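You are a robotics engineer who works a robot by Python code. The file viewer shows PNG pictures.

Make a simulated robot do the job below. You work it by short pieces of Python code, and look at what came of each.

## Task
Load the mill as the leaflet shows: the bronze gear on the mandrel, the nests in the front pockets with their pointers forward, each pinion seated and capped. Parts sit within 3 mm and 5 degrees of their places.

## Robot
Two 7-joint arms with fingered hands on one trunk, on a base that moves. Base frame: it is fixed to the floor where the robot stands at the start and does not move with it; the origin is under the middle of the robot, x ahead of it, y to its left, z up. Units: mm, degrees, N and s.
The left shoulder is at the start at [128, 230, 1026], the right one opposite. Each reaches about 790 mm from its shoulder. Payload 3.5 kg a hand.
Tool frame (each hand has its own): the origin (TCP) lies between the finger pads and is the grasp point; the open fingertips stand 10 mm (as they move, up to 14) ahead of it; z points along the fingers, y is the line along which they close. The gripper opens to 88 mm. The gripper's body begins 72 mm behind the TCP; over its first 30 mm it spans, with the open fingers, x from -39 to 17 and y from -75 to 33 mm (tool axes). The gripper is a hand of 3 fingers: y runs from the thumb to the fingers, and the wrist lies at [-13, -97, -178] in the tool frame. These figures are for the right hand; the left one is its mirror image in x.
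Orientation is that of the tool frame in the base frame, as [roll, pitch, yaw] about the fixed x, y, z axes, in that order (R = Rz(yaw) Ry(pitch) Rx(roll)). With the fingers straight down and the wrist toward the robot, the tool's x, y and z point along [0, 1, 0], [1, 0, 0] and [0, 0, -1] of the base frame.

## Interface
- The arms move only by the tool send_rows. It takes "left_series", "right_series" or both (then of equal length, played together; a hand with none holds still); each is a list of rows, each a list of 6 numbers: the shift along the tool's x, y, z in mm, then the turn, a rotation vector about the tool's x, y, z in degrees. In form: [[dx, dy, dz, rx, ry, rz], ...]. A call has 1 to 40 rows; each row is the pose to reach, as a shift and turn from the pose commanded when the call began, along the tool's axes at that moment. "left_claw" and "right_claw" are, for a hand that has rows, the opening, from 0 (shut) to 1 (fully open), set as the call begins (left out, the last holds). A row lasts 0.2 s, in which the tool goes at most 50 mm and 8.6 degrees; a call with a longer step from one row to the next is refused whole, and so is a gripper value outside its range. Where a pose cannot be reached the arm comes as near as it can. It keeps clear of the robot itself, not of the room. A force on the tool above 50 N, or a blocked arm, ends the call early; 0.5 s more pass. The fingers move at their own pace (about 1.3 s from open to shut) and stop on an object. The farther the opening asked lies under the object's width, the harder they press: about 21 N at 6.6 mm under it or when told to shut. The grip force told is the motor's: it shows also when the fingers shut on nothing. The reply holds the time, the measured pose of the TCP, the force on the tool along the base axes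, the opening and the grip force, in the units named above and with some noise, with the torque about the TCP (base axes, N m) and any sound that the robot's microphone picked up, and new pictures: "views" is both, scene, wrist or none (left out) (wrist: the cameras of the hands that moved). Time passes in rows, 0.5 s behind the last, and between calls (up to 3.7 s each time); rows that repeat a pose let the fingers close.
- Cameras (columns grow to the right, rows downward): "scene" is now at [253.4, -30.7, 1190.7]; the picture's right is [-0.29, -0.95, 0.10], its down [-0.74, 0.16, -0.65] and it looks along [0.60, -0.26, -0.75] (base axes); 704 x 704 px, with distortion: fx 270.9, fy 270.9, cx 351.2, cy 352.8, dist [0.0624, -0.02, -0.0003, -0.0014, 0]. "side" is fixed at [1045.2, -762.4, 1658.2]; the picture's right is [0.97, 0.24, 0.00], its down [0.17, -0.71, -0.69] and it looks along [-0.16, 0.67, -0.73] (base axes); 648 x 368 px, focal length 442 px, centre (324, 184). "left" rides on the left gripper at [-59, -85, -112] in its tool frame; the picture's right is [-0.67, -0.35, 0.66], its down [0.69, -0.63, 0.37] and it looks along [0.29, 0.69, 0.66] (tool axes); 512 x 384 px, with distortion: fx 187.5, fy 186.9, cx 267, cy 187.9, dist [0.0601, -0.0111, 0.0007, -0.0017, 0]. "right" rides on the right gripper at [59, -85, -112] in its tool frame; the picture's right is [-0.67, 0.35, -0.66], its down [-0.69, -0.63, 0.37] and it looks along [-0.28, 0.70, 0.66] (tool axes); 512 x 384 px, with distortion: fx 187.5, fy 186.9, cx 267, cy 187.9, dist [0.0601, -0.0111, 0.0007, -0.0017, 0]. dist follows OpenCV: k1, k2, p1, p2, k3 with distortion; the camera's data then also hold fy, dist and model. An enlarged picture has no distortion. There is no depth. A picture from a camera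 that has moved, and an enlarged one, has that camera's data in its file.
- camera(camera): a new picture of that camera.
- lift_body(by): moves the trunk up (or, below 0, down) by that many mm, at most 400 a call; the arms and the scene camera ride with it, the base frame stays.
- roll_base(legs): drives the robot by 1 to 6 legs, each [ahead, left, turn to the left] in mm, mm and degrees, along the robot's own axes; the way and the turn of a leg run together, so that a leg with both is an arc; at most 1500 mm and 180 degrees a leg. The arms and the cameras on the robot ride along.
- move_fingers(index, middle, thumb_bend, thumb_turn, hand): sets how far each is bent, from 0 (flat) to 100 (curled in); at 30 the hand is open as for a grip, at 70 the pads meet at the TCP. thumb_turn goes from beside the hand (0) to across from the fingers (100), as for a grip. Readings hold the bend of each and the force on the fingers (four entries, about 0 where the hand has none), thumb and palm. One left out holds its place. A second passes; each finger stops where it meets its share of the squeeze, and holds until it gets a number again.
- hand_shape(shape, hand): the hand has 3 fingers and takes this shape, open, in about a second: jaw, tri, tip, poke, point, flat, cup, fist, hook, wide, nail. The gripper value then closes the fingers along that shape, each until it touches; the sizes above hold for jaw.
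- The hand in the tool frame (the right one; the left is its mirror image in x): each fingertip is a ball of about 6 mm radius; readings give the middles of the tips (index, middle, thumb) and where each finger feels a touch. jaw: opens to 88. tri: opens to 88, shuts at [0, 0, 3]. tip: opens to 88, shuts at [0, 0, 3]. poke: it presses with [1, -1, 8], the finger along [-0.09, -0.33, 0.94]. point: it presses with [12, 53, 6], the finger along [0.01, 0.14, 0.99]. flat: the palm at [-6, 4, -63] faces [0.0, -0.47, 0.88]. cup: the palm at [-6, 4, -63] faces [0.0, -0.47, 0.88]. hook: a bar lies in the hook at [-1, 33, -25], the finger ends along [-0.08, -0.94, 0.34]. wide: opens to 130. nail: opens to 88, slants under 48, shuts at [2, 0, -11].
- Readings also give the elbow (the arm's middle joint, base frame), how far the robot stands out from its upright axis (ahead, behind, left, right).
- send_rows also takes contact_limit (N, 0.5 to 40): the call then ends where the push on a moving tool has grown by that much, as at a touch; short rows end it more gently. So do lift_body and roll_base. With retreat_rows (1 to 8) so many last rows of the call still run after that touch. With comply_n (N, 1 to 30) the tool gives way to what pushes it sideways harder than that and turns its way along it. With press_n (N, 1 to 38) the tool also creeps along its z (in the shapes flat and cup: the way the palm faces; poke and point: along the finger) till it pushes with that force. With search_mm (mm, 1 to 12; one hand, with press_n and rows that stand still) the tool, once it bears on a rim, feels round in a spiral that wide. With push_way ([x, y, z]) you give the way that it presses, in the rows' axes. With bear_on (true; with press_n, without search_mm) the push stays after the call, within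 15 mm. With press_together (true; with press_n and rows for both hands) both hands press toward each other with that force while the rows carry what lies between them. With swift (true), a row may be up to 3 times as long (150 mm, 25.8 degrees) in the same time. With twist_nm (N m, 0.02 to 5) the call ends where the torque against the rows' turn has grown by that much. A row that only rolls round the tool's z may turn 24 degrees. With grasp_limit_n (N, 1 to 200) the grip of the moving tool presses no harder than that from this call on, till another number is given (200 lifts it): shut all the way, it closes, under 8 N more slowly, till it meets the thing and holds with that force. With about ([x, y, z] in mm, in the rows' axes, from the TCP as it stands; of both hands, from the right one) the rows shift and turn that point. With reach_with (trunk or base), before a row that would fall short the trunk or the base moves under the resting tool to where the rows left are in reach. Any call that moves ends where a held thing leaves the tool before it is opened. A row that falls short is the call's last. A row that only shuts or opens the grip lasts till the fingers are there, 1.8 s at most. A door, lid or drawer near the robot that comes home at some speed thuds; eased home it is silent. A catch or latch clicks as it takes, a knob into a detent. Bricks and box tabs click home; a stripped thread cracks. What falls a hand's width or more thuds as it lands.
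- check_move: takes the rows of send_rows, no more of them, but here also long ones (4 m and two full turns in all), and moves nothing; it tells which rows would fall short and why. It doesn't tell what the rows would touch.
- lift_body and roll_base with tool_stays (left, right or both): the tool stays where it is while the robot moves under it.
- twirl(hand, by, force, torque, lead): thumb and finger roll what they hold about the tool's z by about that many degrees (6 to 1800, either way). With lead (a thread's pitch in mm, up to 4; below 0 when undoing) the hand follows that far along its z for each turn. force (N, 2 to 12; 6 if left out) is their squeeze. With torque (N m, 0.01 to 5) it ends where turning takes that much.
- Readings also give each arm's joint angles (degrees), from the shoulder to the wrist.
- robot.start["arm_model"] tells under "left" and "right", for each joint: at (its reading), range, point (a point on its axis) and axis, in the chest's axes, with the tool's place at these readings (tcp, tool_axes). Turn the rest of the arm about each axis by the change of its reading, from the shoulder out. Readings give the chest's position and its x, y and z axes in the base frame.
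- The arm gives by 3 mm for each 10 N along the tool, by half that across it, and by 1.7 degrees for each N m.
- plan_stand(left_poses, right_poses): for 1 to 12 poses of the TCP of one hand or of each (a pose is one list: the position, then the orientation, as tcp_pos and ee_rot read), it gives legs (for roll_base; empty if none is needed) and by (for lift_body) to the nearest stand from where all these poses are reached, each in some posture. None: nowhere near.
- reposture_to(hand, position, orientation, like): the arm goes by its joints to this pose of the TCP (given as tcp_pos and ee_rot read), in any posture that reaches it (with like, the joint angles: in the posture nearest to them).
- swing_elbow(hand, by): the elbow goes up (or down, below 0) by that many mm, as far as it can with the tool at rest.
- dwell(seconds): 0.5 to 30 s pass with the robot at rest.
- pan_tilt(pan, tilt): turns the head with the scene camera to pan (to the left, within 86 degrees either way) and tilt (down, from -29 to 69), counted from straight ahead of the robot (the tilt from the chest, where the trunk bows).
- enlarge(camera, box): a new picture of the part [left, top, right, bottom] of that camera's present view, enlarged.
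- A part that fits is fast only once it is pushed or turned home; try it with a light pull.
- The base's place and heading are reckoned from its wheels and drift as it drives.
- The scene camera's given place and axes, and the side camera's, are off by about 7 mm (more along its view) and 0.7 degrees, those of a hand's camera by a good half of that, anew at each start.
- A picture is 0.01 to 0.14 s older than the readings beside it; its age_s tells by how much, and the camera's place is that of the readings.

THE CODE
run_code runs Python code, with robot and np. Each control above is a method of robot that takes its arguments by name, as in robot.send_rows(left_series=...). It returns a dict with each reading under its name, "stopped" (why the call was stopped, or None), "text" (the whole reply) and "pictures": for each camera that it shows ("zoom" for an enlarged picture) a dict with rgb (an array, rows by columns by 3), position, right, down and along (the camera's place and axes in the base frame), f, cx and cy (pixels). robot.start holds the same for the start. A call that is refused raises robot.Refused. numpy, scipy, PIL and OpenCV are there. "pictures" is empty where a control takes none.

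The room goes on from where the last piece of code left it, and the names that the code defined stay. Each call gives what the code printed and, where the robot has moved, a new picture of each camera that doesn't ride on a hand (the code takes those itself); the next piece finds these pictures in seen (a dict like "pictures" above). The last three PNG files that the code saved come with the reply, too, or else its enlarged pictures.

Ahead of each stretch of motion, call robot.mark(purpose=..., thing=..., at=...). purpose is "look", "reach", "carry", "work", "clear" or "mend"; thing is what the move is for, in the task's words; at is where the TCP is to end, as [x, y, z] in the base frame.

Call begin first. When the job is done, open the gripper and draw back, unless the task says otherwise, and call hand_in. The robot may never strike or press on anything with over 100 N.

Request:
begin()

```text
The code runs in /workdir/runs/start0.
time_s: 0.0
left_tcp_pos: [460.3, 79.0, 1110.4]
left_ee_rot: [-180.0, 0.0, 90.0]
left_wrist_force: [0.7, -0.8, -0.9]
left_ft_torque: [-0.03, -0.03, -0.02]
left_grip_width: 87.8
left_gripper_force: 0.2
left_shape: jaw
left_bend: [30.0, 30.0, 30.0, 97.0]
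left_finger forces: [0.1, 0.0, 0.1, 0.1, 0.0, 0.0]
left_fingertips: [[-5.5, 48.7, 2.1], [8.3, 50.4, 3.5], [0.0, -49.7, 0.3]]
left_joint angles: [143.2, 64.0, -70.0, 111.8, 139.6, -121.6, 122.1]
left_elbow: [326.2, 368.3, 1208.9]
right_tcp_pos: [431.4, -312.0, 1014.4]
right_ee_rot: [-179.9, -0.1, 90.0]
right_wrist_force: [0.2, -0.8, 0.6]
right_ft_torque: [-0.01, 0.03, -0.02]
right_grip_width: 87.6
right_gripper_force: 0.1
right_shape: jaw
right_bend: [30.0, 30.0, 30.0, 97.0]
right_finger forces: [0.0, 0.0, 0.0, 0.0, 0.0, 0.1]
right_fingertips: [[4.7, 48.7, 2.2], [-9.0, 50.6, 3.3], [-0.7, -50.8, 1.0]]
right_joint angles: [27.1, 101.7, 33.0, 129.0, 130.6, -108.7, 85.7]
right_elbow: [169.1, -529.9, 1069.6]
trunk travel left (down, up): [-100.0, 355.0]
robot x, y, heading: [-0.2, 0.1, -0.0]
stands out: [524.0, 241.0, 428.0, 597.0]
chest position: [72.2, -0.3, 1009.1]
chest axes: [[0.945, 0.0003, -0.3271], [0.0, 1.0, 0.0009], [0.3271, -0.0009, 0.945]]
head pan, tilt: [-17.8, 30.9]
at 0 s; pictures: scene, side
```

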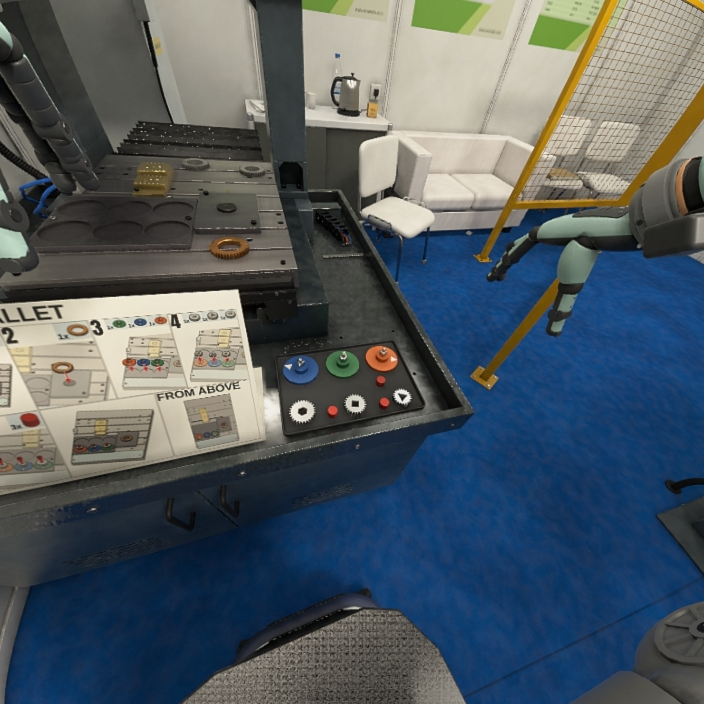

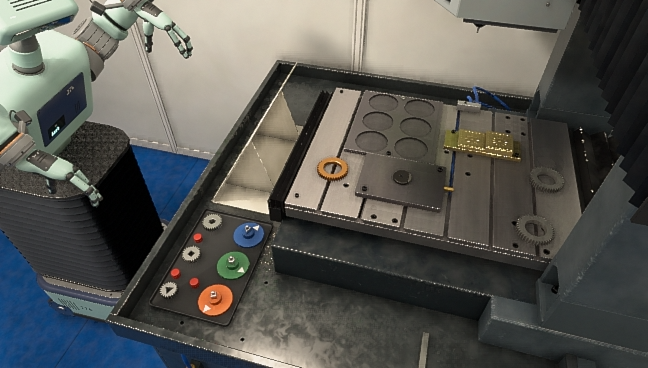

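```python
import numpy as np, cv2
from PIL import Image
print(robot.start.keys())
print(robot.start['arm_model'])
for k,v in robot.start['pictures'].items():
    print(k,{a:b for a,b in v.items() if a!='rgb'})
def save(p,name):
    Image.fromarray(p['rgb'] if isinstance(p,dict) else p).save(name)
def zoom(cam,box,name=None):
    r=robot.enlarge(camera=cam,box=box)
    p=r['pictures']['zoom']
    if name: save(p,name)
    return p
z1=zoom('scene',[0,270,280,500],'z1.png')
z2=zoom('scene',[260,320,440,450],'z2.png')
z3=zoom('scene',[20,130,320,300],'z3.png')
print({a:b for a,b in z1.items() if a!='rgb'}, z1['rgb'].shape)
```

```text
dict_keys(['stopped', 'text', 'time_s', 'left_tcp_pos', 'left_ee_rot', 'left_wrist_force', 'left_ft_torque', 'left_grip_width', 'left_gripper_force', 'left_shape', 'left_bend', 'left_finger forces', 'left_fingertips', 'left_joint angles', 'left_elbow', 'right_tcp_pos', 'right_ee_rot', 'right_wrist_force', 'right_ft_torque', 'right_grip_width', 'right_gripper_force', 'right_shape', 'right_bend', 'right_finger forces', 'right_fingertips', 'right_joint angles', 'right_elbow', 'trunk travel left (down, up)', 'robot x, y, heading', 'stands out', 'chest position', 'chest axes', 'head pan, tilt', 'pictures', 'arm_model'])
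{'left': {'at': [143.15, 64.0, -69.98, 111.79, 139.64, -121.58, 122.12], 'range': [[-66.0, 170.0], [-23.0, 147.0], [-147.0, 147.0], [2.0, 144.0], [-164.0, 164.0], [-164.0, 164.0], [-172.0, 172.0]], 'point': [[36.0, 173.9, 0.1], [47.8, 230.7, 34.4], [84.6, 279.1, 101.2], [174.5, 367.8, 272.5], [184.5, 283.9, 318.0], [179.3, 94.3, 360.5], [225.1, 94.2, 329.9]], 'axis': [[0.0008, -0.9556, -0.2947], [-0.8024, -0.1765, 0.57], [-0.4078, -0.5352, -0.7398], [0.9031, -0.117, -0.4132], [0.0263, 0.9755, -0.2186], [-0.8231, 0.4605, -0.3324], [-0.8315, 0.0009, 0.5555]], 'slides': [False, False, False, False, False, False, False], 'tcp': [329.4, 81.4, 224.6], 'tool_axes': [[0.0004, 1.0, -0.0009], [0.9441, -0.0001, 0.3297], [0.3297, -0.001, -0.9441]]}, 'right': {'at': [27.11, 101.74, 32.98, 129.04, 130.62, -108.73, 85.69], 'range': [[-66.0, 170.0], [-23.0, 147.0], [-147.0, 147.0], [2.0, 144.0], [-164.0, 164.0], [-164.0, 164.0], [-172.0, 172.0]], 'point': [[35.9, -172.1, 0.4], [44.9, -238.8, 2.6], [48.7, -327.0, 22.0], [71.9, -526.7, 91.5], [114.8, -473.9, 159.2], [184.6, -323.3, 260.2], [230.3, -323.3, 229.7]], 'axis': [[-0.0014, -0.9551, 0.2963], [-0.8885, -0.1348, -0.4386], [0.0421, -0.9758, 0.2145], [-0.8669, 0.071, 0.4933], [0.3592, 0.7752, 0.5197], [0.8955, -0.0649, 0.4403], [0.8316, -0.0009, -0.5554]], 'slides': [False, False, False, False, False, False, False], 'tcp': [334.7, -310.8, 124.3], 'tool_axes': [[0.0003, 1.0, -0.0011], [0.944, 0.0, 0.3298], [0.3298, -0.0011, -0.944]]}}
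scene {'position': array([ 253.4,  -30.7, 1190.7]), 'right': array([-0.2885, -0.9524,  0.099 ]), 'down': array([-0.7428,  0.1574, -0.6507]), 'along': array([ 0.6041, -0.2613, -0.7528]), 'f': 270.9, 'cx': 351.2, 'cy': 352.8, 'fy': 270.9, 'dist': array([ 0.0624, -0.02  , -0.0003, -0.0014,  0.    ]), 'model': 'radial', 'age_s': 0.034}
right {'position': array([ 347.5, -254.3, 1124.7]), 'right': array([ 0.3495, -0.6707,  0.6542]), 'down': array([-0.6286, -0.6856, -0.3672]), 'along': array([ 0.6949, -0.2829, -0.6613]), 'f': 187.5, 'cx': 267.0, 'cy': 187.9, 'fy': 186.9, 'dist': array([ 0.0601, -0.0111,  0.0007, -0.0017,  0.    ]), 'model': 'radial', 'age_s': 0.035}
left {'position': array([ 375.9,   20.2, 1222.9]), 'right': array([-0.35  , -0.6685, -0.6562]), 'down': array([-0.6299,  0.6865, -0.3634]), 'along': array([ 0.6934,  0.2861, -0.6613]), 'f': 187.5, 'cx': 267.0, 'cy': 187.9, 'fy': 186.9, 'dist': array([ 0.0601, -0.0111,  0.0007, -0.0017,  0.    ]), 'model': 'radial', 'age_s': 0.038}
side {'position': array([1045.2, -762.4, 1658.2]), 'right': array([0.9716, 0.2368, 0.    ]), 'down': array([ 0.1718, -0.7052, -0.6879]), 'along': array([-0.1629,  0.6683, -0.7258]), 'f': 441.9, 'cx': 324.0, 'cy': 184.0, 'age_s': 0.045}
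{'position': array([ 253.4,  -30.7, 1190.7]), 'right': array([-0.2885, -0.9524,  0.099 ]), 'down': array([-0.7428,  0.1574, -0.6507]), 'along': array([ 0.6041, -0.2613, -0.7528]), 'f': 722.8, 'cx': 889.8, 'cy': 268.5, 'age_s': 0.034} (704, 704, 3)
at 0 s; pictures: z1.png, z2.png, z3.png
```

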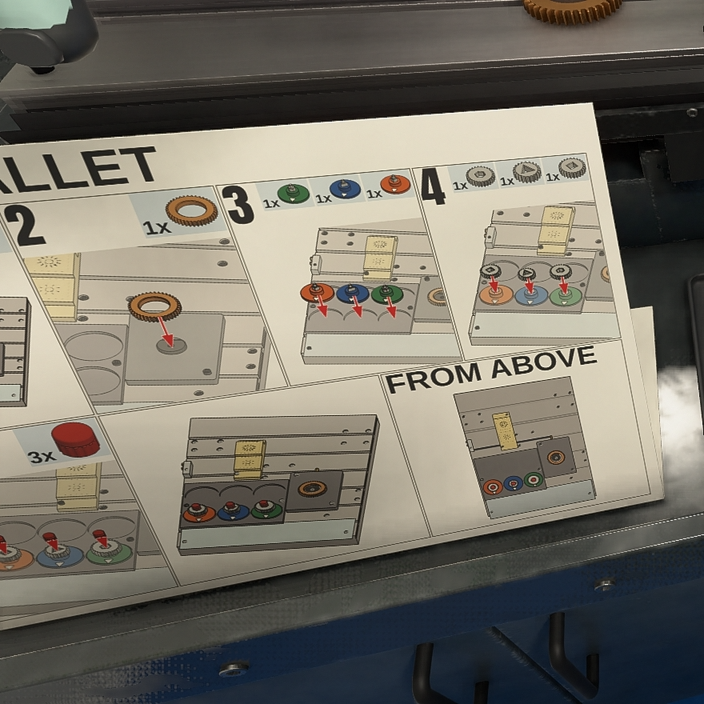

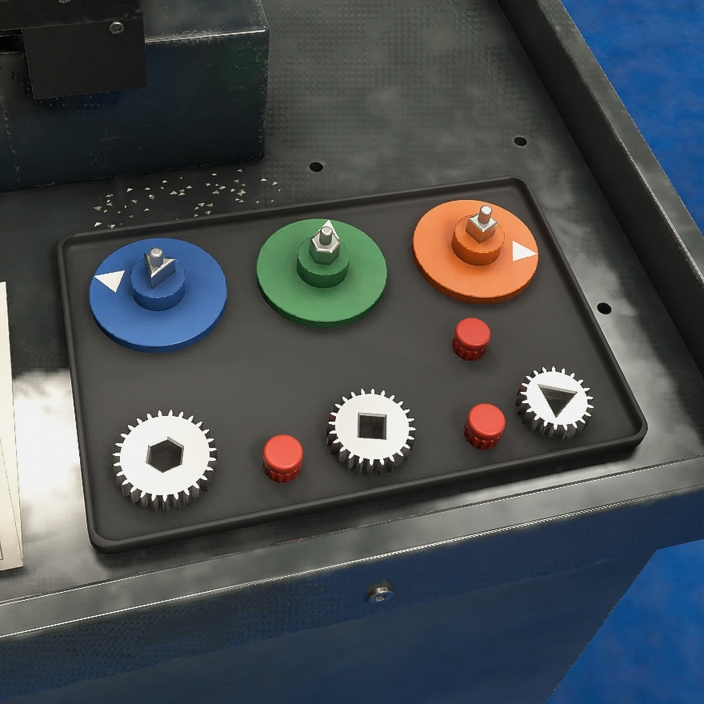

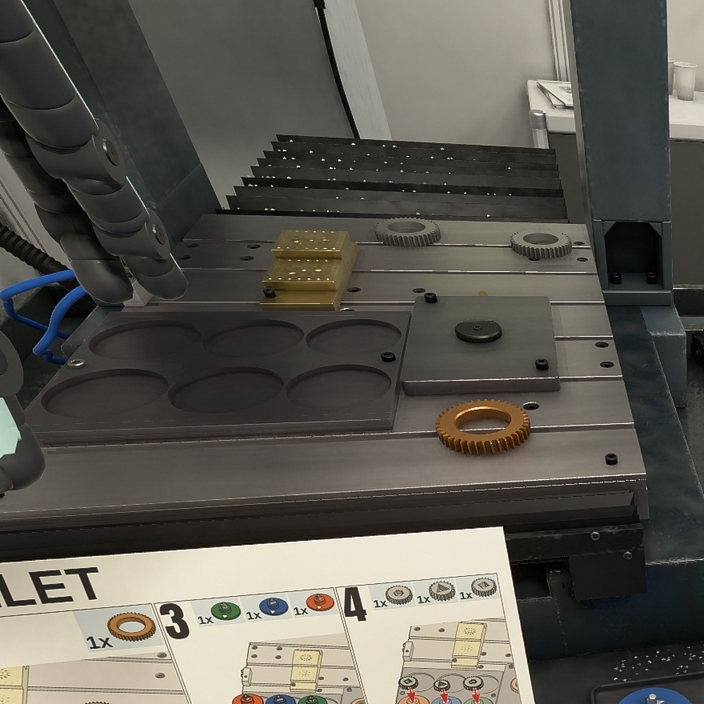

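```python
def cam(c,name=None):
    p=robot.camera(camera=c)['pictures'][c]
    if name: save(p,name)
    return p
pl=cam('left','l.png'); pr=cam('right','r.png')
z=zoom('scene',[100,300,260,460],'z1.png')
```

```text
at 0 s; pictures: l.png, r.png, z1.png
```

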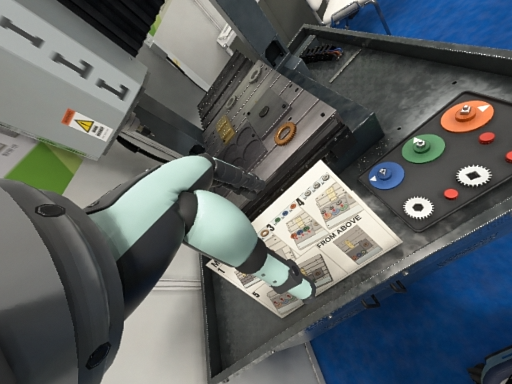

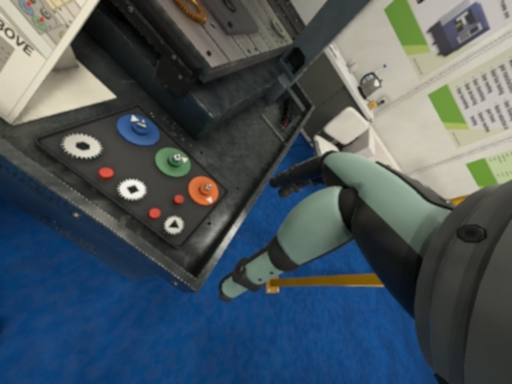

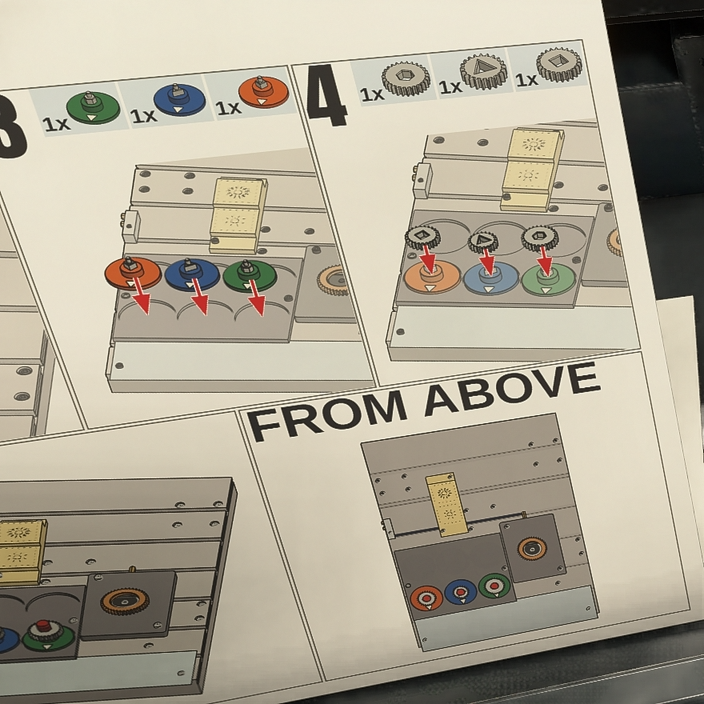

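```python
robot.mark(purpose="look", thing="leaflet", at=[431.4,-312.0,1014.4])
r=robot.pan_tilt(pan=5, tilt=31)
print(r['text'])
ps=r['pictures']['scene']
print({a:b for a,b in ps.items() if a!='rgb'})
```

```text
time_s: 1.3
left_tcp_pos: [460.2, 78.6, 1110.5]
left_ee_rot: [-180.0, -0.1, 90.0]
left_wrist_force: [-0.7, 0.4, -0.7]
left_ft_torque: [-0.02, 0.01, 0.0]
left_grip_width: 87.8
left_gripper_force: 0.0
left_shape: jaw
left_bend: [30.0, 30.0, 30.0, 97.0]
left_finger forces: [0.0, 0.1, 0.0, 0.0, 0.0, 0.1]
left_fingertips: [[-5.5, 48.7, 2.1], [8.3, 50.4, 3.5], [0.0, -49.7, 0.3]]
left_joint angles: [143.2, 63.9, -70.1, 111.7, 139.7, -121.6, 122.1]
left_elbow: [326.1, 366.2, 1209.9]
right_tcp_pos: [431.1, -312.1, 1014.7]
right_ee_rot: [-179.9, -0.2, 90.0]
right_wrist_force: [0.2, -0.3, -0.3]
right_ft_torque: [0.02, -0.01, -0.02]
right_grip_width: 87.6
right_gripper_force: 0.1
right_shape: jaw
right_bend: [30.0, 30.0, 30.0, 97.0]
right_finger forces: [0.0, 0.0, 0.0, 0.1, 0.0, 0.1]
right_fingertips: [[4.7, 48.7, 2.2], [-9.0, 50.6, 3.3], [-0.7, -50.8, 1.0]]
right_joint angles: [27.1, 101.7, 33.1, 129.0, 130.8, -108.9, 85.7]
right_elbow: [169.1, -529.9, 1069.6]
trunk travel left (down, up): [-100.0, 355.0]
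robot x, y, heading: [-0.2, 0.1, -0.0]
stands out: [524.0, 241.0, 427.0, 597.0]
chest position: [72.2, -0.3, 1009.1]
chest axes: [[0.945, 0.0003, -0.3271], [0.0, 1.0, 0.0009], [0.3271, -0.0009, 0.945]]
head pan, tilt: [5.1, 30.9]
{'position': array([ 257.4,    7.5, 1189.3]), 'right': array([ 0.0835, -0.9961, -0.0298]), 'down': array([-0.7641, -0.0448, -0.6435]), 'along': array([ 0.6397,  0.0765, -0.7648]), 'f': 270.9, 'cx': 351.2, 'cy': 352.8, 'fy': 270.9, 'dist': array([ 0.0624, -0.02  , -0.0003, -0.0014,  0.    ]), 'model': 'radial', 'age_s': 0.029}
at 1 s; pictures: scene, side
```

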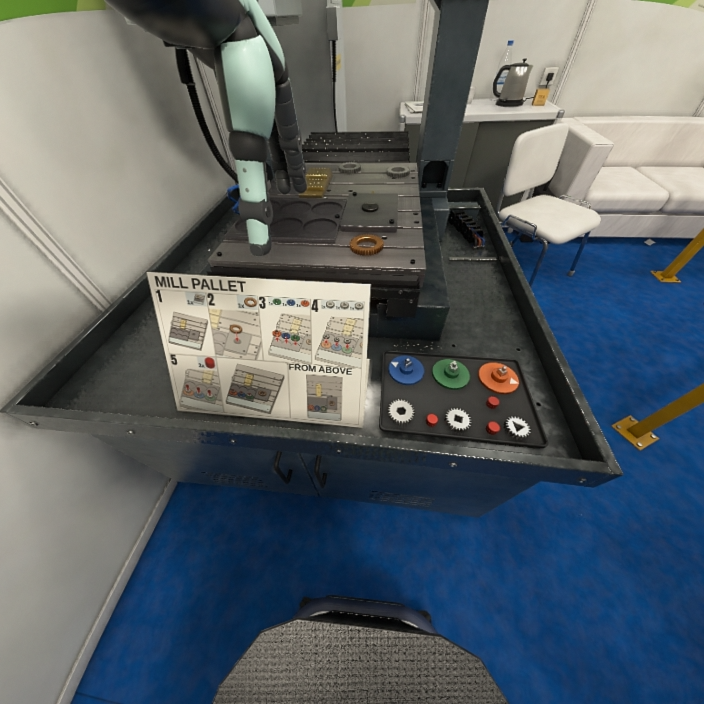

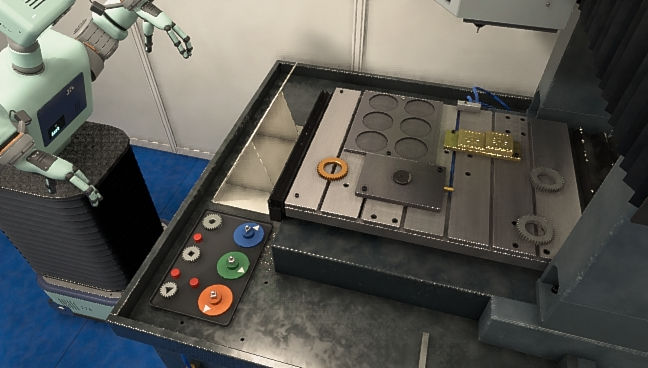

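```python
z=zoom('scene',[145,265,265,385],'z1.png')
z=zoom('scene',[165,335,285,425],'z2.png')
z=zoom('scene',[280,355,370,430],'z3.png')
```

```text
at 1 s; pictures: z1.png, z2.png, z3.png
```

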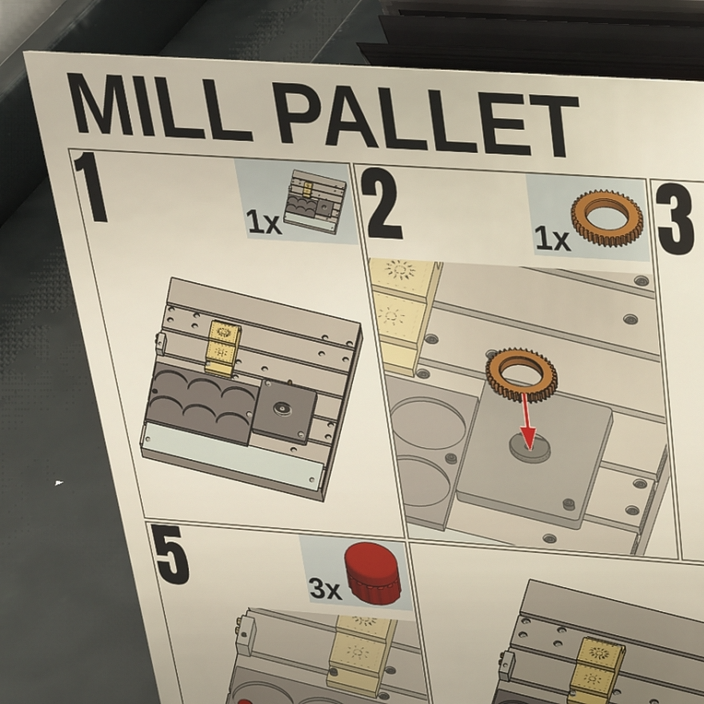

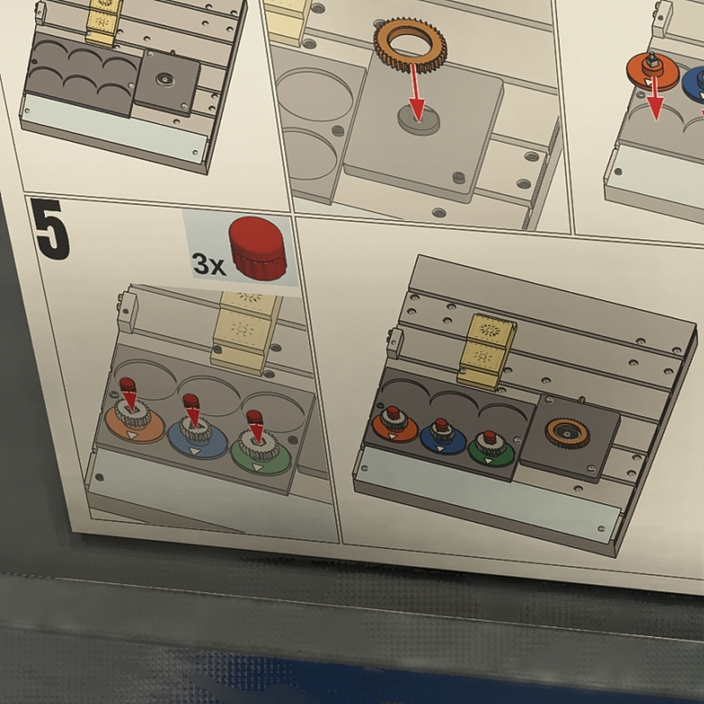

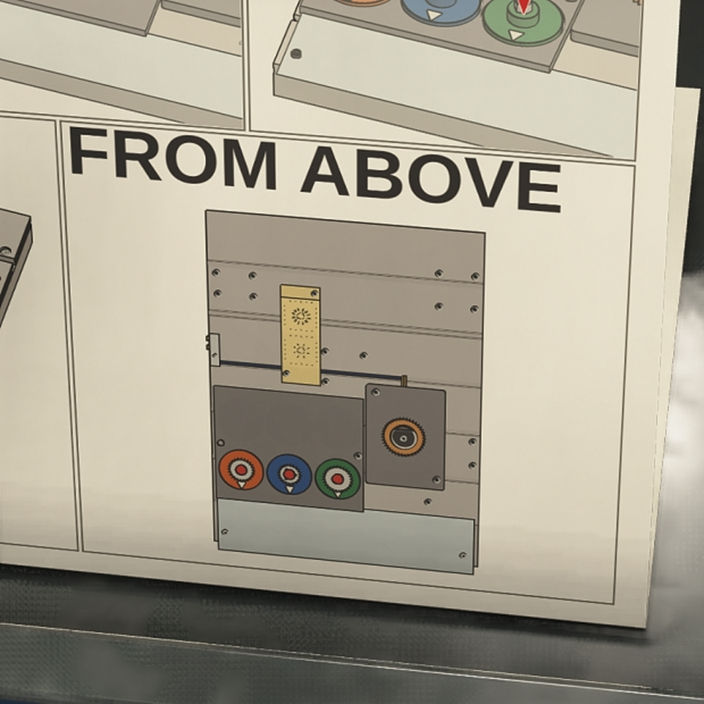

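```python
S1={}
S1['a']=zoom('scene',[375,335,492,452],'z1.png')
S1['b']=zoom('scene',[440,340,557,457],'z2.png')
S1['c']=zoom('scene',[310,160,427,277],'z3.png')
for k,v in S1.items(): print({a:b for a,b in v.items() if a!='rgb'})
```

```text
{'position': array([ 257.4,    7.5, 1189.3]), 'right': array([ 0.0835, -0.9961, -0.0298]), 'down': array([-0.7641, -0.0448, -0.6435]), 'along': array([ 0.6397,  0.0765, -0.7648]), 'f': 1641.6, 'cx': -141.0, 'cy': 107.7, 'age_s': 0.029}
{'position': array([ 257.4,    7.5, 1189.3]), 'right': array([ 0.0835, -0.9961, -0.0298]), 'down': array([-0.7641, -0.0448, -0.6435]), 'along': array([ 0.6397,  0.0765, -0.7648]), 'f': 1650.2, 'cx': -526.5, 'cy': 77.6, 'age_s': 0.029}
{'position': array([ 257.4,    7.5, 1189.3]), 'right': array([ 0.0835, -0.9961, -0.0298]), 'down': array([-0.7641, -0.0448, -0.6435]), 'along': array([ 0.6397,  0.0765, -0.7648]), 'f': 1642.8, 'cx': 247.7, 'cy': 1149.6, 'age_s': 0.029}
at 1 s; pictures: z1.png, z2.png, z3.png
```

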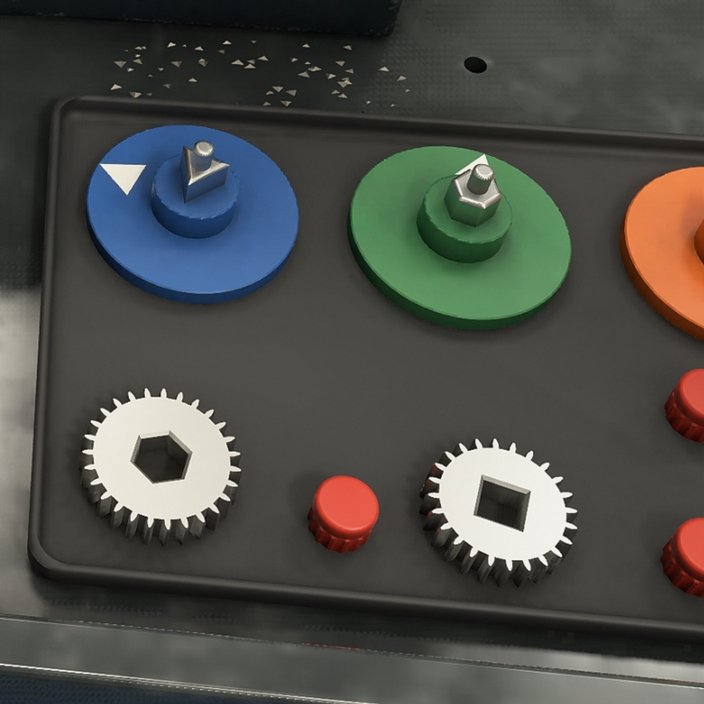

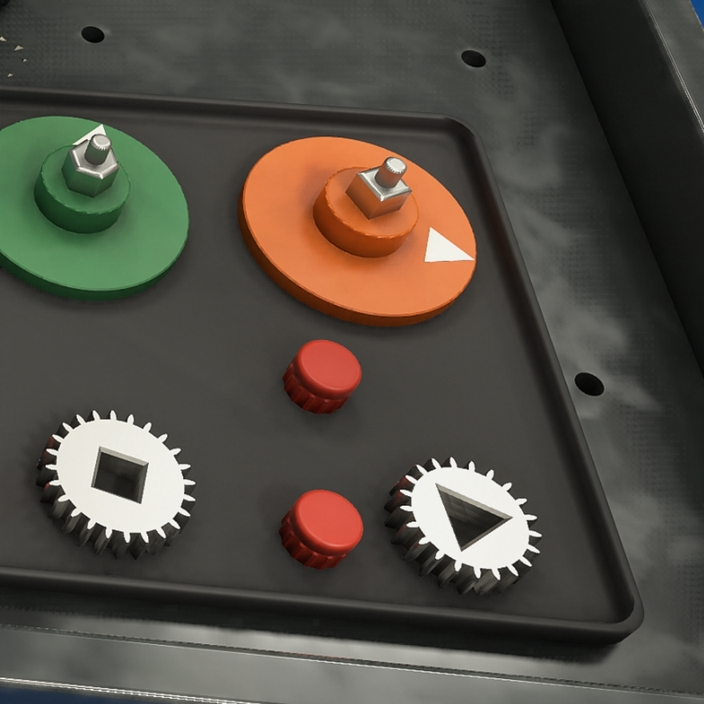

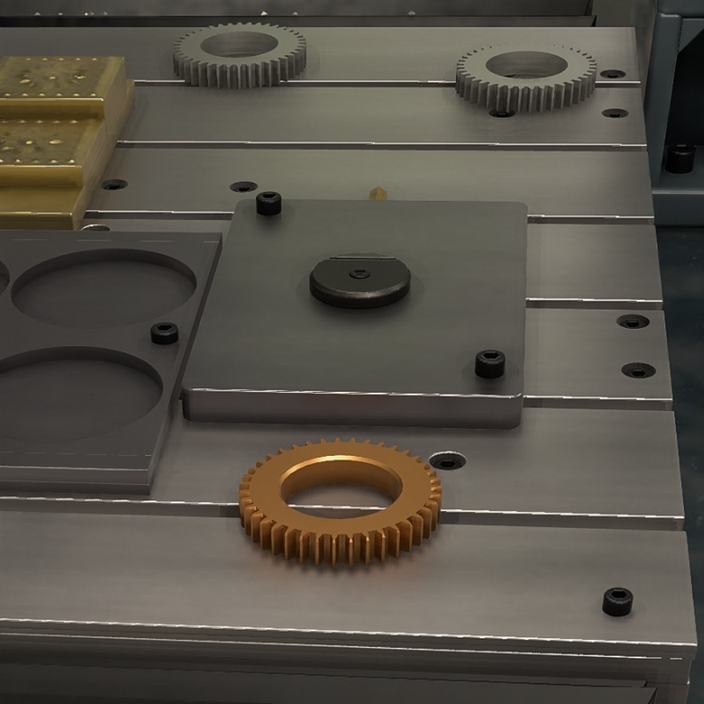

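```python
D1={}
D1['a']=zoom('side',[145,200,285,330],'z1.png')
D1['b']=zoom('side',[305,135,455,225],'z2.png')
D1['c']=zoom('side',[335,80,455,170],'z3.png')
for k,v in D1.items(): print({a:b for a,b in v.items() if a!='rgb'}, v['rgb'].shape)
```

```text
{'position': array([1045.2, -762.4, 1658.2]), 'right': array([0.9716, 0.2368, 0.    ]), 'down': array([ 0.1718, -0.7052, -0.6879]), 'along': array([-0.1629,  0.6683, -0.7258]), 'f': 1250.8, 'cx': 632.6, 'cy': -45.3, 'age_s': 0.04} (368, 648, 3)
{'position': array([1045.2, -762.4, 1658.2]), 'right': array([0.9716, 0.2368, 0.    ]), 'down': array([ 0.1718, -0.7052, -0.6879]), 'along': array([-0.1629,  0.6683, -0.7258]), 'f': 1806.7, 'cx': 95.0, 'cy': 200.4, 'age_s': 0.04} (368, 648, 3)
{'position': array([1045.2, -762.4, 1658.2]), 'right': array([0.9716, 0.2368, 0.    ]), 'down': array([ 0.1718, -0.7052, -0.6879]), 'along': array([-0.1629,  0.6683, -0.7258]), 'f': 1806.7, 'cx': 33.7, 'cy': 425.2, 'age_s': 0.04} (368, 648, 3)
at 1 s; pictures: z1.png, z2.png, z3.png
```

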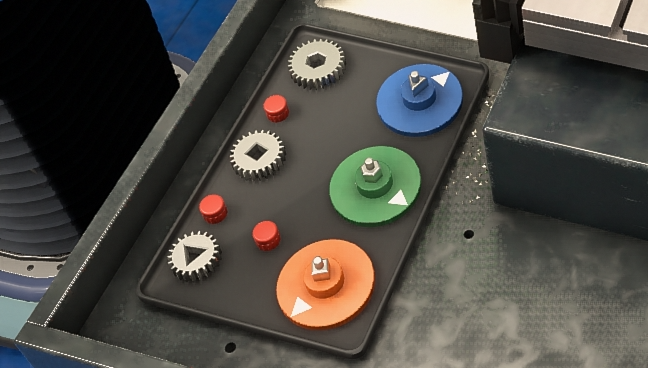

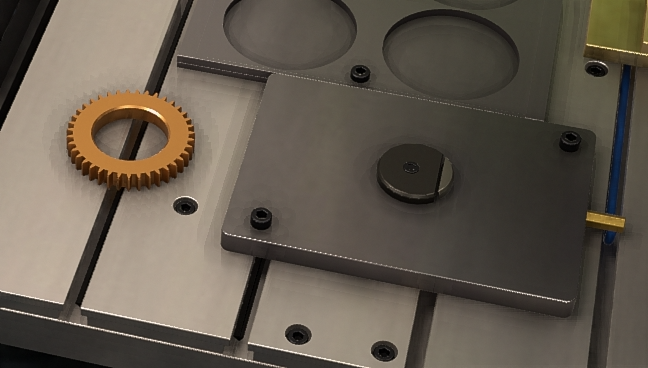

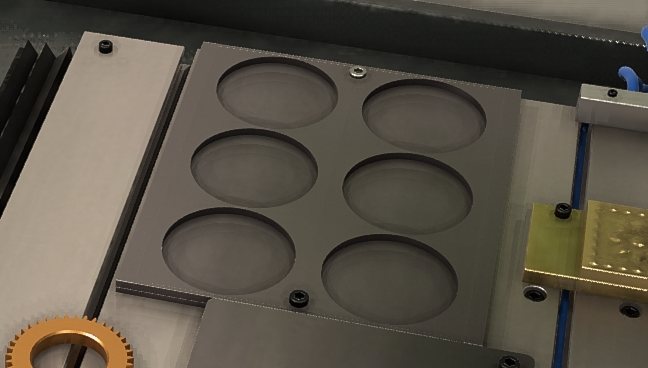

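```python
from scipy.spatial.transform import Rotation as Rot
np.set_printoptions(precision=2,suppress=True,linewidth=160)
def camR(p): 
    M=np.array([p['right'],p['down'],p['along']]).T
    U,_,V=np.linalg.svd(M); return U@V
def ray(p,uv):
    uv=np.array(uv,float).reshape(-1,2)
    if 'dist' in p:
        K=np.array([[p['f'],0,p['cx']],[0,p.get('fy',p['f']),p['cy']],[0,0,1]])
        n=cv2.undistortPointsIter(uv.reshape(-1,1,2),K,np.array(p['dist']),None,None,(3,100,1e-9)).reshape(-1,2)
    else:
        n=(uv-[p['cx'],p['cy']])/p['f']
    d=np.c_[n,np.ones(len(n))]@camR(p).T
    return (d/np.linalg.norm(d,axis=1)[:,None]).squeeze()
def proj(p,X):
    X=np.array(X,float).reshape(-1,3)
    c=(X-p['position'])@camR(p)
    x=c[:,0]/c[:,2]; y=c[:,1]/c[:,2]
    if 'dist' in p:
        k1,k2,p1,p2,k3=p['dist']; r2=x*x+y*y; s=1+k1*r2+k2*r2*r2+k3*r2**3
        x,y=x*s+2*p1*x*y+p2*(r2+2*x*x), y*s+p1*(r2+2*y*y)+2*p2*x*y
    return np.c_[x*p['f']+p['cx'],y*p.get('fy',p['f'])+p['cy']].squeeze()
def tri(obs):
    A=np.zeros((3,3));b=np.zeros(3)
    for p,uv in obs:
        d=ray(p,uv);M=np.eye(3)-np.outer(d,d);A+=M;b+=M@p['position']
    X=np.linalg.solve(A,b)
    res=[np.linalg.norm(np.cross(X-p['position'],ray(p,uv))) for p,uv in obs]
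    return X,np.array(res)
def onz(p,uv,z):
    d=np.atleast_2d(ray(p,uv)); t=(z-p['position'][2])/d[:,2]
    return (p['position']+d*t[:,None]).squeeze()
pts={'hexpin':[(S1['a'],(161,457)),(D1['a'],(317,60))],
'sqpin':[(S1['a'],(502,503)),(D1['a'],(257,151))],
'tripin':[(S1['b'],(470,517)),(D1['a'],(194,253))],
'cap1':[(S1['a'],(345,504)),(D1['a'],(275,104))],
'cap2':[(S1['b'],(327,518)),(D1['a'],(212,204))],
'cap3':[(S1['b'],(327,366)),(D1['a'],(265,231))],
'bluetop':[(S1['a'],(204,149)),(D1['a'],(414,75))],
'greentop':[(S1['a'],(482,172)),(D1['a'],(368,162))],
'orangetop':[(S1['b'],(394,165)),(D1['a'],(318,261))],
'orangeptr':[(S1['b'],(474,259)),(D1['a'],(292,316))],
'blueptr':[(S1['a'],(100,165)),(D1['a'],(450,72))],
'hole1':[(S1['b'],(93,34)),(D1['a'],(469,234))],
'hole2':[(S1['b'],(589,384)),(D1['a'],(230,347))],
'mandrel':[(S1['c'],(360,273)),(D1['b'],(410,167))],
'screwA':[(S1['c'],(490,357)),(D1['b'],(260,214))],
'screwB':[(S1['c'],(268,197)),(D1['b'],(570,138))],
'screwC':[(S1['c'],(164,328)),(D1['b'],(360,71))],
'gear':[(S1['c'],(341,487)),(D1['b'],(131,132))],
'holeT':[(S1['c'],(447,460)),(D1['b'],(185,205))],
}
for k,o in pts.items(): print(k,*tri(o))
```

```text
hexpin [544.18 -61.31 659.34] [1.21 1.21]
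sqpin [ 533.97 -178.24  659.49] [1.7 1.7]
tripin [ 526.84 -292.52  658.5 ] [1.85 1.85]
cap1 [ 528.32 -123.98  662.12] [1.98 1.98]
cap2 [ 521.09 -243.56  662.18] [2.15 2.15]
cap3 [ 580.57 -257.9   661.67] [2.11 2.11]
bluetop [659.81 -78.29 691.25] [1.47 1.47]
greentop [ 654.76 -182.77  690.65] [2.28 2.28]
orangetop [ 651.17 -288.67  690.09] [2.08 2.08]
orangeptr [ 636.08 -326.94  654.66] [1.48 1.48]
blueptr [679.03 -41.1  654.81] [0.63 0.63]
hole1 [ 755.   -206.86  641.92] [1.07 1.07]
hole2 [ 591.48 -360.45  641.71] [2.16 2.16]
mandrel [1048.55   32.57  872.1 ] [1.19 1.19]
screwA [966.57 -25.96 871.04] [0.62 0.62]
screwB [1141.87   82.11  870.67] [1.61 1.61]
screwC [1006.63  118.57  865.4 ] [1.41 1.41]
gear [874.27  32.75 861.76] [0.93 0.93]
holeT [918.44  -9.61 850.21] [0.39 0.39]
at 1 s; pictures: none, as the robot has not moved
```

```python
ps=cam('scene'); pd=cam('side')
E1=zoom('side',[0,0,324,184],'z1.png')
E2=zoom('side',[324,0,648,184],'z2.png')
E3=zoom('side',[0,150,384,368],'z3.png')
```

```text
at 1 s; pictures: z1.png, z2.png, z3.png
```

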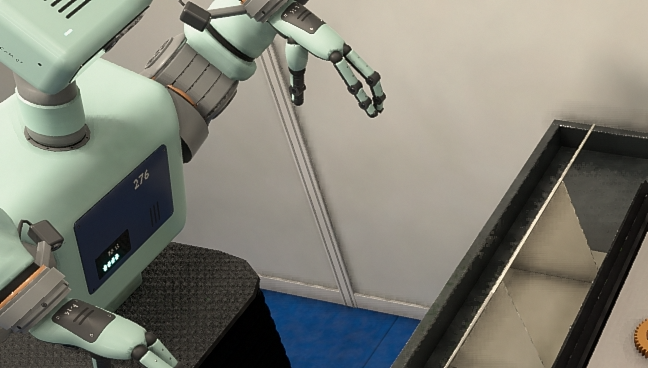

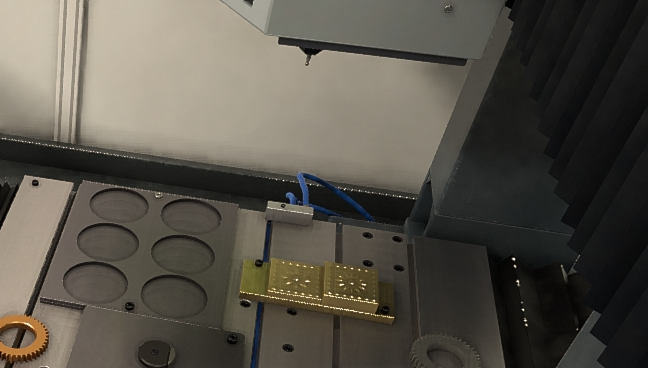

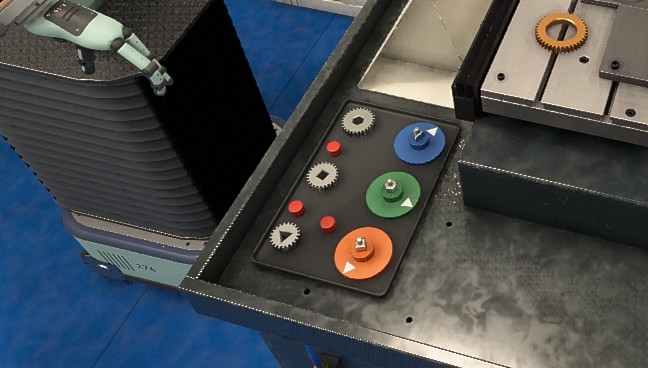

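```python
F1=zoom('scene',[200,0,500,300],'z1.png')
F2=zoom('scene',[230,170,347,287],'z2.png')
F3=zoom('left',[30,0,330,225],'z3.png')
```

```text
at 1 s; pictures: z1.png, z2.png, z3.png
```

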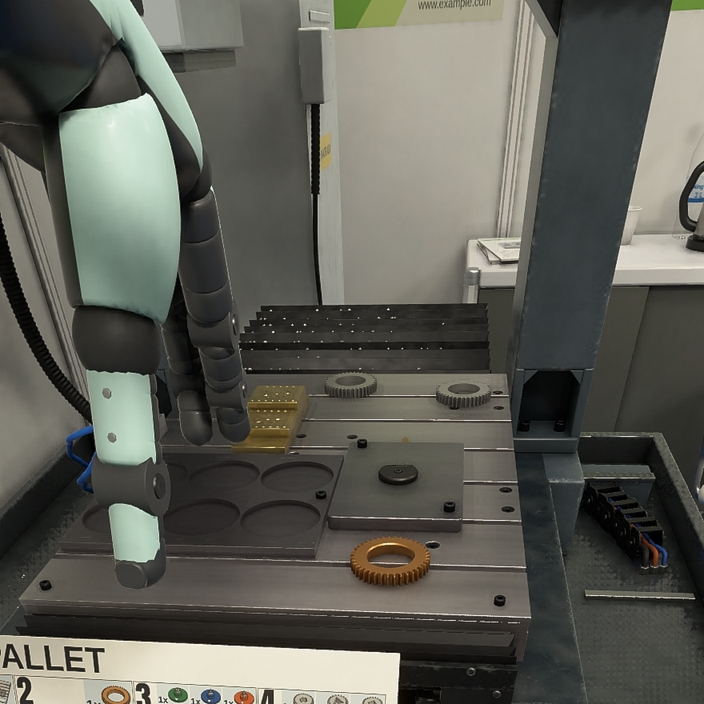

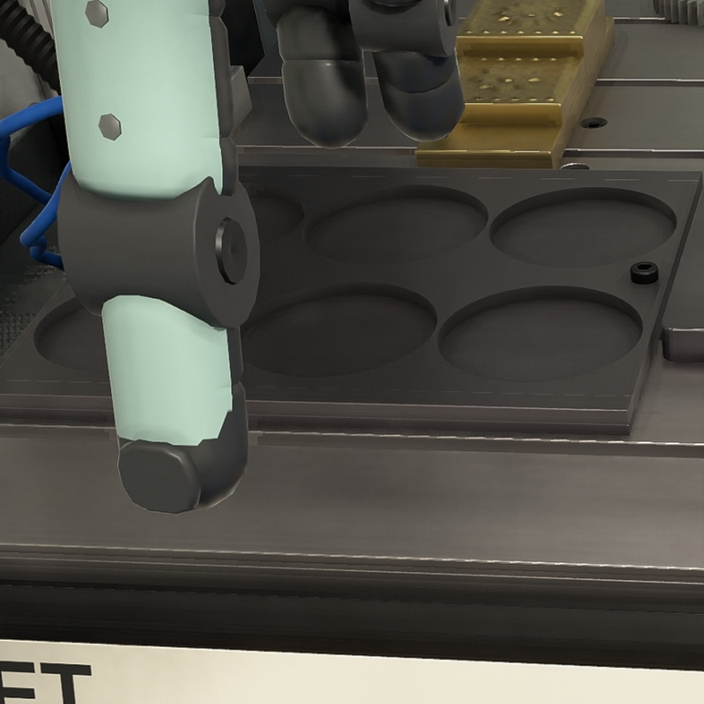

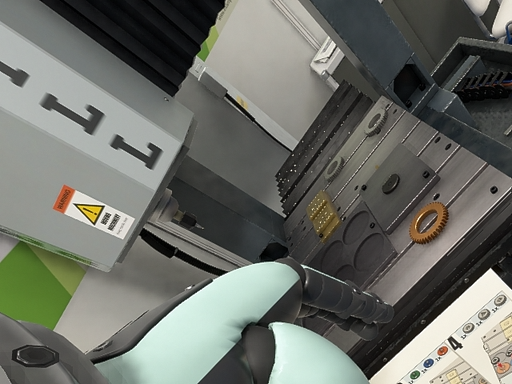

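```python
pts={'spindle tip':[(F3,(202,228)),(E2,(307,64))],
'head corner FR bottom':[(F3,(112,270)),(E2,(270,33))],
'leaf TL':[(ps,(147,272)),(E1,(594,125))],
'leaf TR':[(ps,(370,284)),(pl,(322,160))],
'leaf BR':[(ps,(363,427)),(pl,(402,243)),(E3,(360,85))],
'rim FR':[(ps,(622,474)),(E3,(180,287))],
'rim FL':[(ps,(2,410)),(E1,(555,121))],
'pocket R':[(F2,(541,333)),(D1['c'],(228,251))],
'pocket M':[(F2,(337,329)),(D1['c'],(254,168))],
'pocket RB':[(F2,(583,227)),(D1['c'],(389,278))],
'plate FR':[(F2,(629,410)),(D1['c'],(117,281))],
'tablescrewR':[(F1,(499,598)),(E3,(501,76))],
'tablescrewL':[(F1,(46,583)),(D1['c'],(105,44))],
}
for k,o in pts.items(): print(k,*tri(o))
print(onz(D1['c'],[(277,92),(254,168),(228,251),(424,116),(408,193),(389,278)],860))
# robot's own column
print(tri([(ps,(268,628)),(E1,(258,277))]))
print(onz(ps,[(268,628),(300,617),(435,632),(470,652),(510,700),(215,700)],780))
```

```text
spindle tip [1179.17  388.73 1090.35] [0.77 0.77]
head corner FR bottom [1114.13  499.82 1140.15] [60.42 60.42]
leaf TL [667.14 426.07 904.53] [1.13 1.13]
leaf TR [642.28  16.03 912.08] [0.15 0.15]
leaf BR [505.35  23.24 646.19] [4.51 4.87 0.88]
rim FR [ 439.14 -415.17  688.85] [2.06 2.06]
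rim FL [479.89 753.66 693.71] [1.78 1.78]
pocket R [954.31 157.1  860.3 ] [1.43 1.43]
pocket M [957.51 247.83 860.25] [2.1 2.1]
pocket RB [1061.65  154.47  860.36] [2.1 2.1]
plate FR [888.36 110.66 860.49] [1.02 1.02]
tablescrewR [809.31 -72.79 854.53] [1.06 1.06]
tablescrewL [823.41 374.68 856.19] [2.53 2.53]
[[ 960.25  344.05  860.  ]
 [ 957.63  251.51  860.  ]
 [ 954.45  159.6   860.  ]
 [1068.28  340.41  860.  ]
 [1065.62  249.42  860.  ]
 [1062.09  158.03  860.  ]]
(array([216.85, 105.32, 766.8 ]), array([1.79, 1.79]))
[[ 219.23  103.6   780.  ]
 [ 229.78   71.84  780.  ]
 [ 230.95  -69.36  780.  ]
 [ 220.14 -102.13  780.  ]
 [ 192.06 -133.08  780.  ]
 [ 168.39  139.8   780.  ]]
at 1 s; pictures: none, as the robot has not moved
```

```python
AM=robot.start['arm_model']
def Rtool(psi,tx=0,ty=0):
    return Rot.from_euler('xyz',[180,0,90+psi],degrees=True).as_matrix()@Rot.from_rotvec([tx,ty,0],degrees=True).as_matrix()
def pose(p,psi): return [float(v) for v in p]+[180.,0.,90.+psi]
for name,ps_ in {
 'basic':[pose((527,-292,655),0),pose((544,-61,655),0),pose((660,-78,665),0),pose((1048,33,870),0),pose((960,342,880),30),pose((954,158,880),20)],
 'blue':[pose((660,-78,665),0),pose((957,250,880),115)],
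 'green1':[pose((655,-183,665),120),pose((954,158,880),-52)],
 'green2':[pose((655,-183,665),-90),pose((954,158,880),98)],
 'all':[pose((527,-292,655),0),pose((544,-61,655),0),pose((1048,33,870),0),pose((960,342,880),30),pose((660,-78,665),0),pose((957,250,880),115),pose((655,-183,665),120),pose((954,158,880),-52)],
 }.items():
    r=robot.plan_stand(right_poses=ps_); print(name,r['text'])
r=robot.plan_stand(left_poses=[pose((527,-292,655),-30),pose((544,-61,655),0),pose((660,-78,665),0),pose((1048,33,870),0),pose((960,342,880),0),pose((954,158,880),0)]); print(r['text'])
print(onz(ps,[(60,700),(178,482),(120,590)],0))
print(tri([(ps,(178,482)),(E1,(418,320))]))
print(onz(pd,[(60,292),(107,312),(110,300)],0), onz(ps,[(178,482),(478,516)],0))
G=zoom('side',[0,220,160,330],'z1.png')
G2=zoom('scene',[200,560,520,704],'z2.png')
G3=zoom('right',[110,100,240,220],'z3.png')
```

```text
basic legs: [[225.0, 0.0, 0.0], [0.0, 0.0, 90.0]]
by: 0.0
blue legs: [[225.0, 75.0, 0.0], [0.0, 0.0, 90.0]]
by: 0.0
green1 legs: [[150.0, 75.0, 0.0], [0.0, 0.0, 60.0]]
by: 0.0
green2 legs: [[225.0, -75.0, 0.0], [0.0, 0.0, 90.0]]
by: 0.0
all legs: [[225.0, 0.0, 0.0], [0.0, 0.0, 90.0]]
by: 0.0
legs: [[150.0, 150.0, 0.0], [0.0, 0.0, -60.0]]
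by: 0.0
[[-53.09 827.06   0.  ]
 [524.64 773.36   0.  ]
 [196.17 796.07   0.  ]]
(array([371.19, 333.43, 574.24]), array([61.36, 61.36]))
[[-255.76 -104.77    0.  ]
 [ -12.8  -138.97    0.  ]
 [ -31.07  -88.15    0.  ]] [[ 524.64  773.36    0.  ]
 [ 493.34 -408.73    0.  ]]
at 1 s; pictures: scene, side, z1.png, z2.png, z3.png
```

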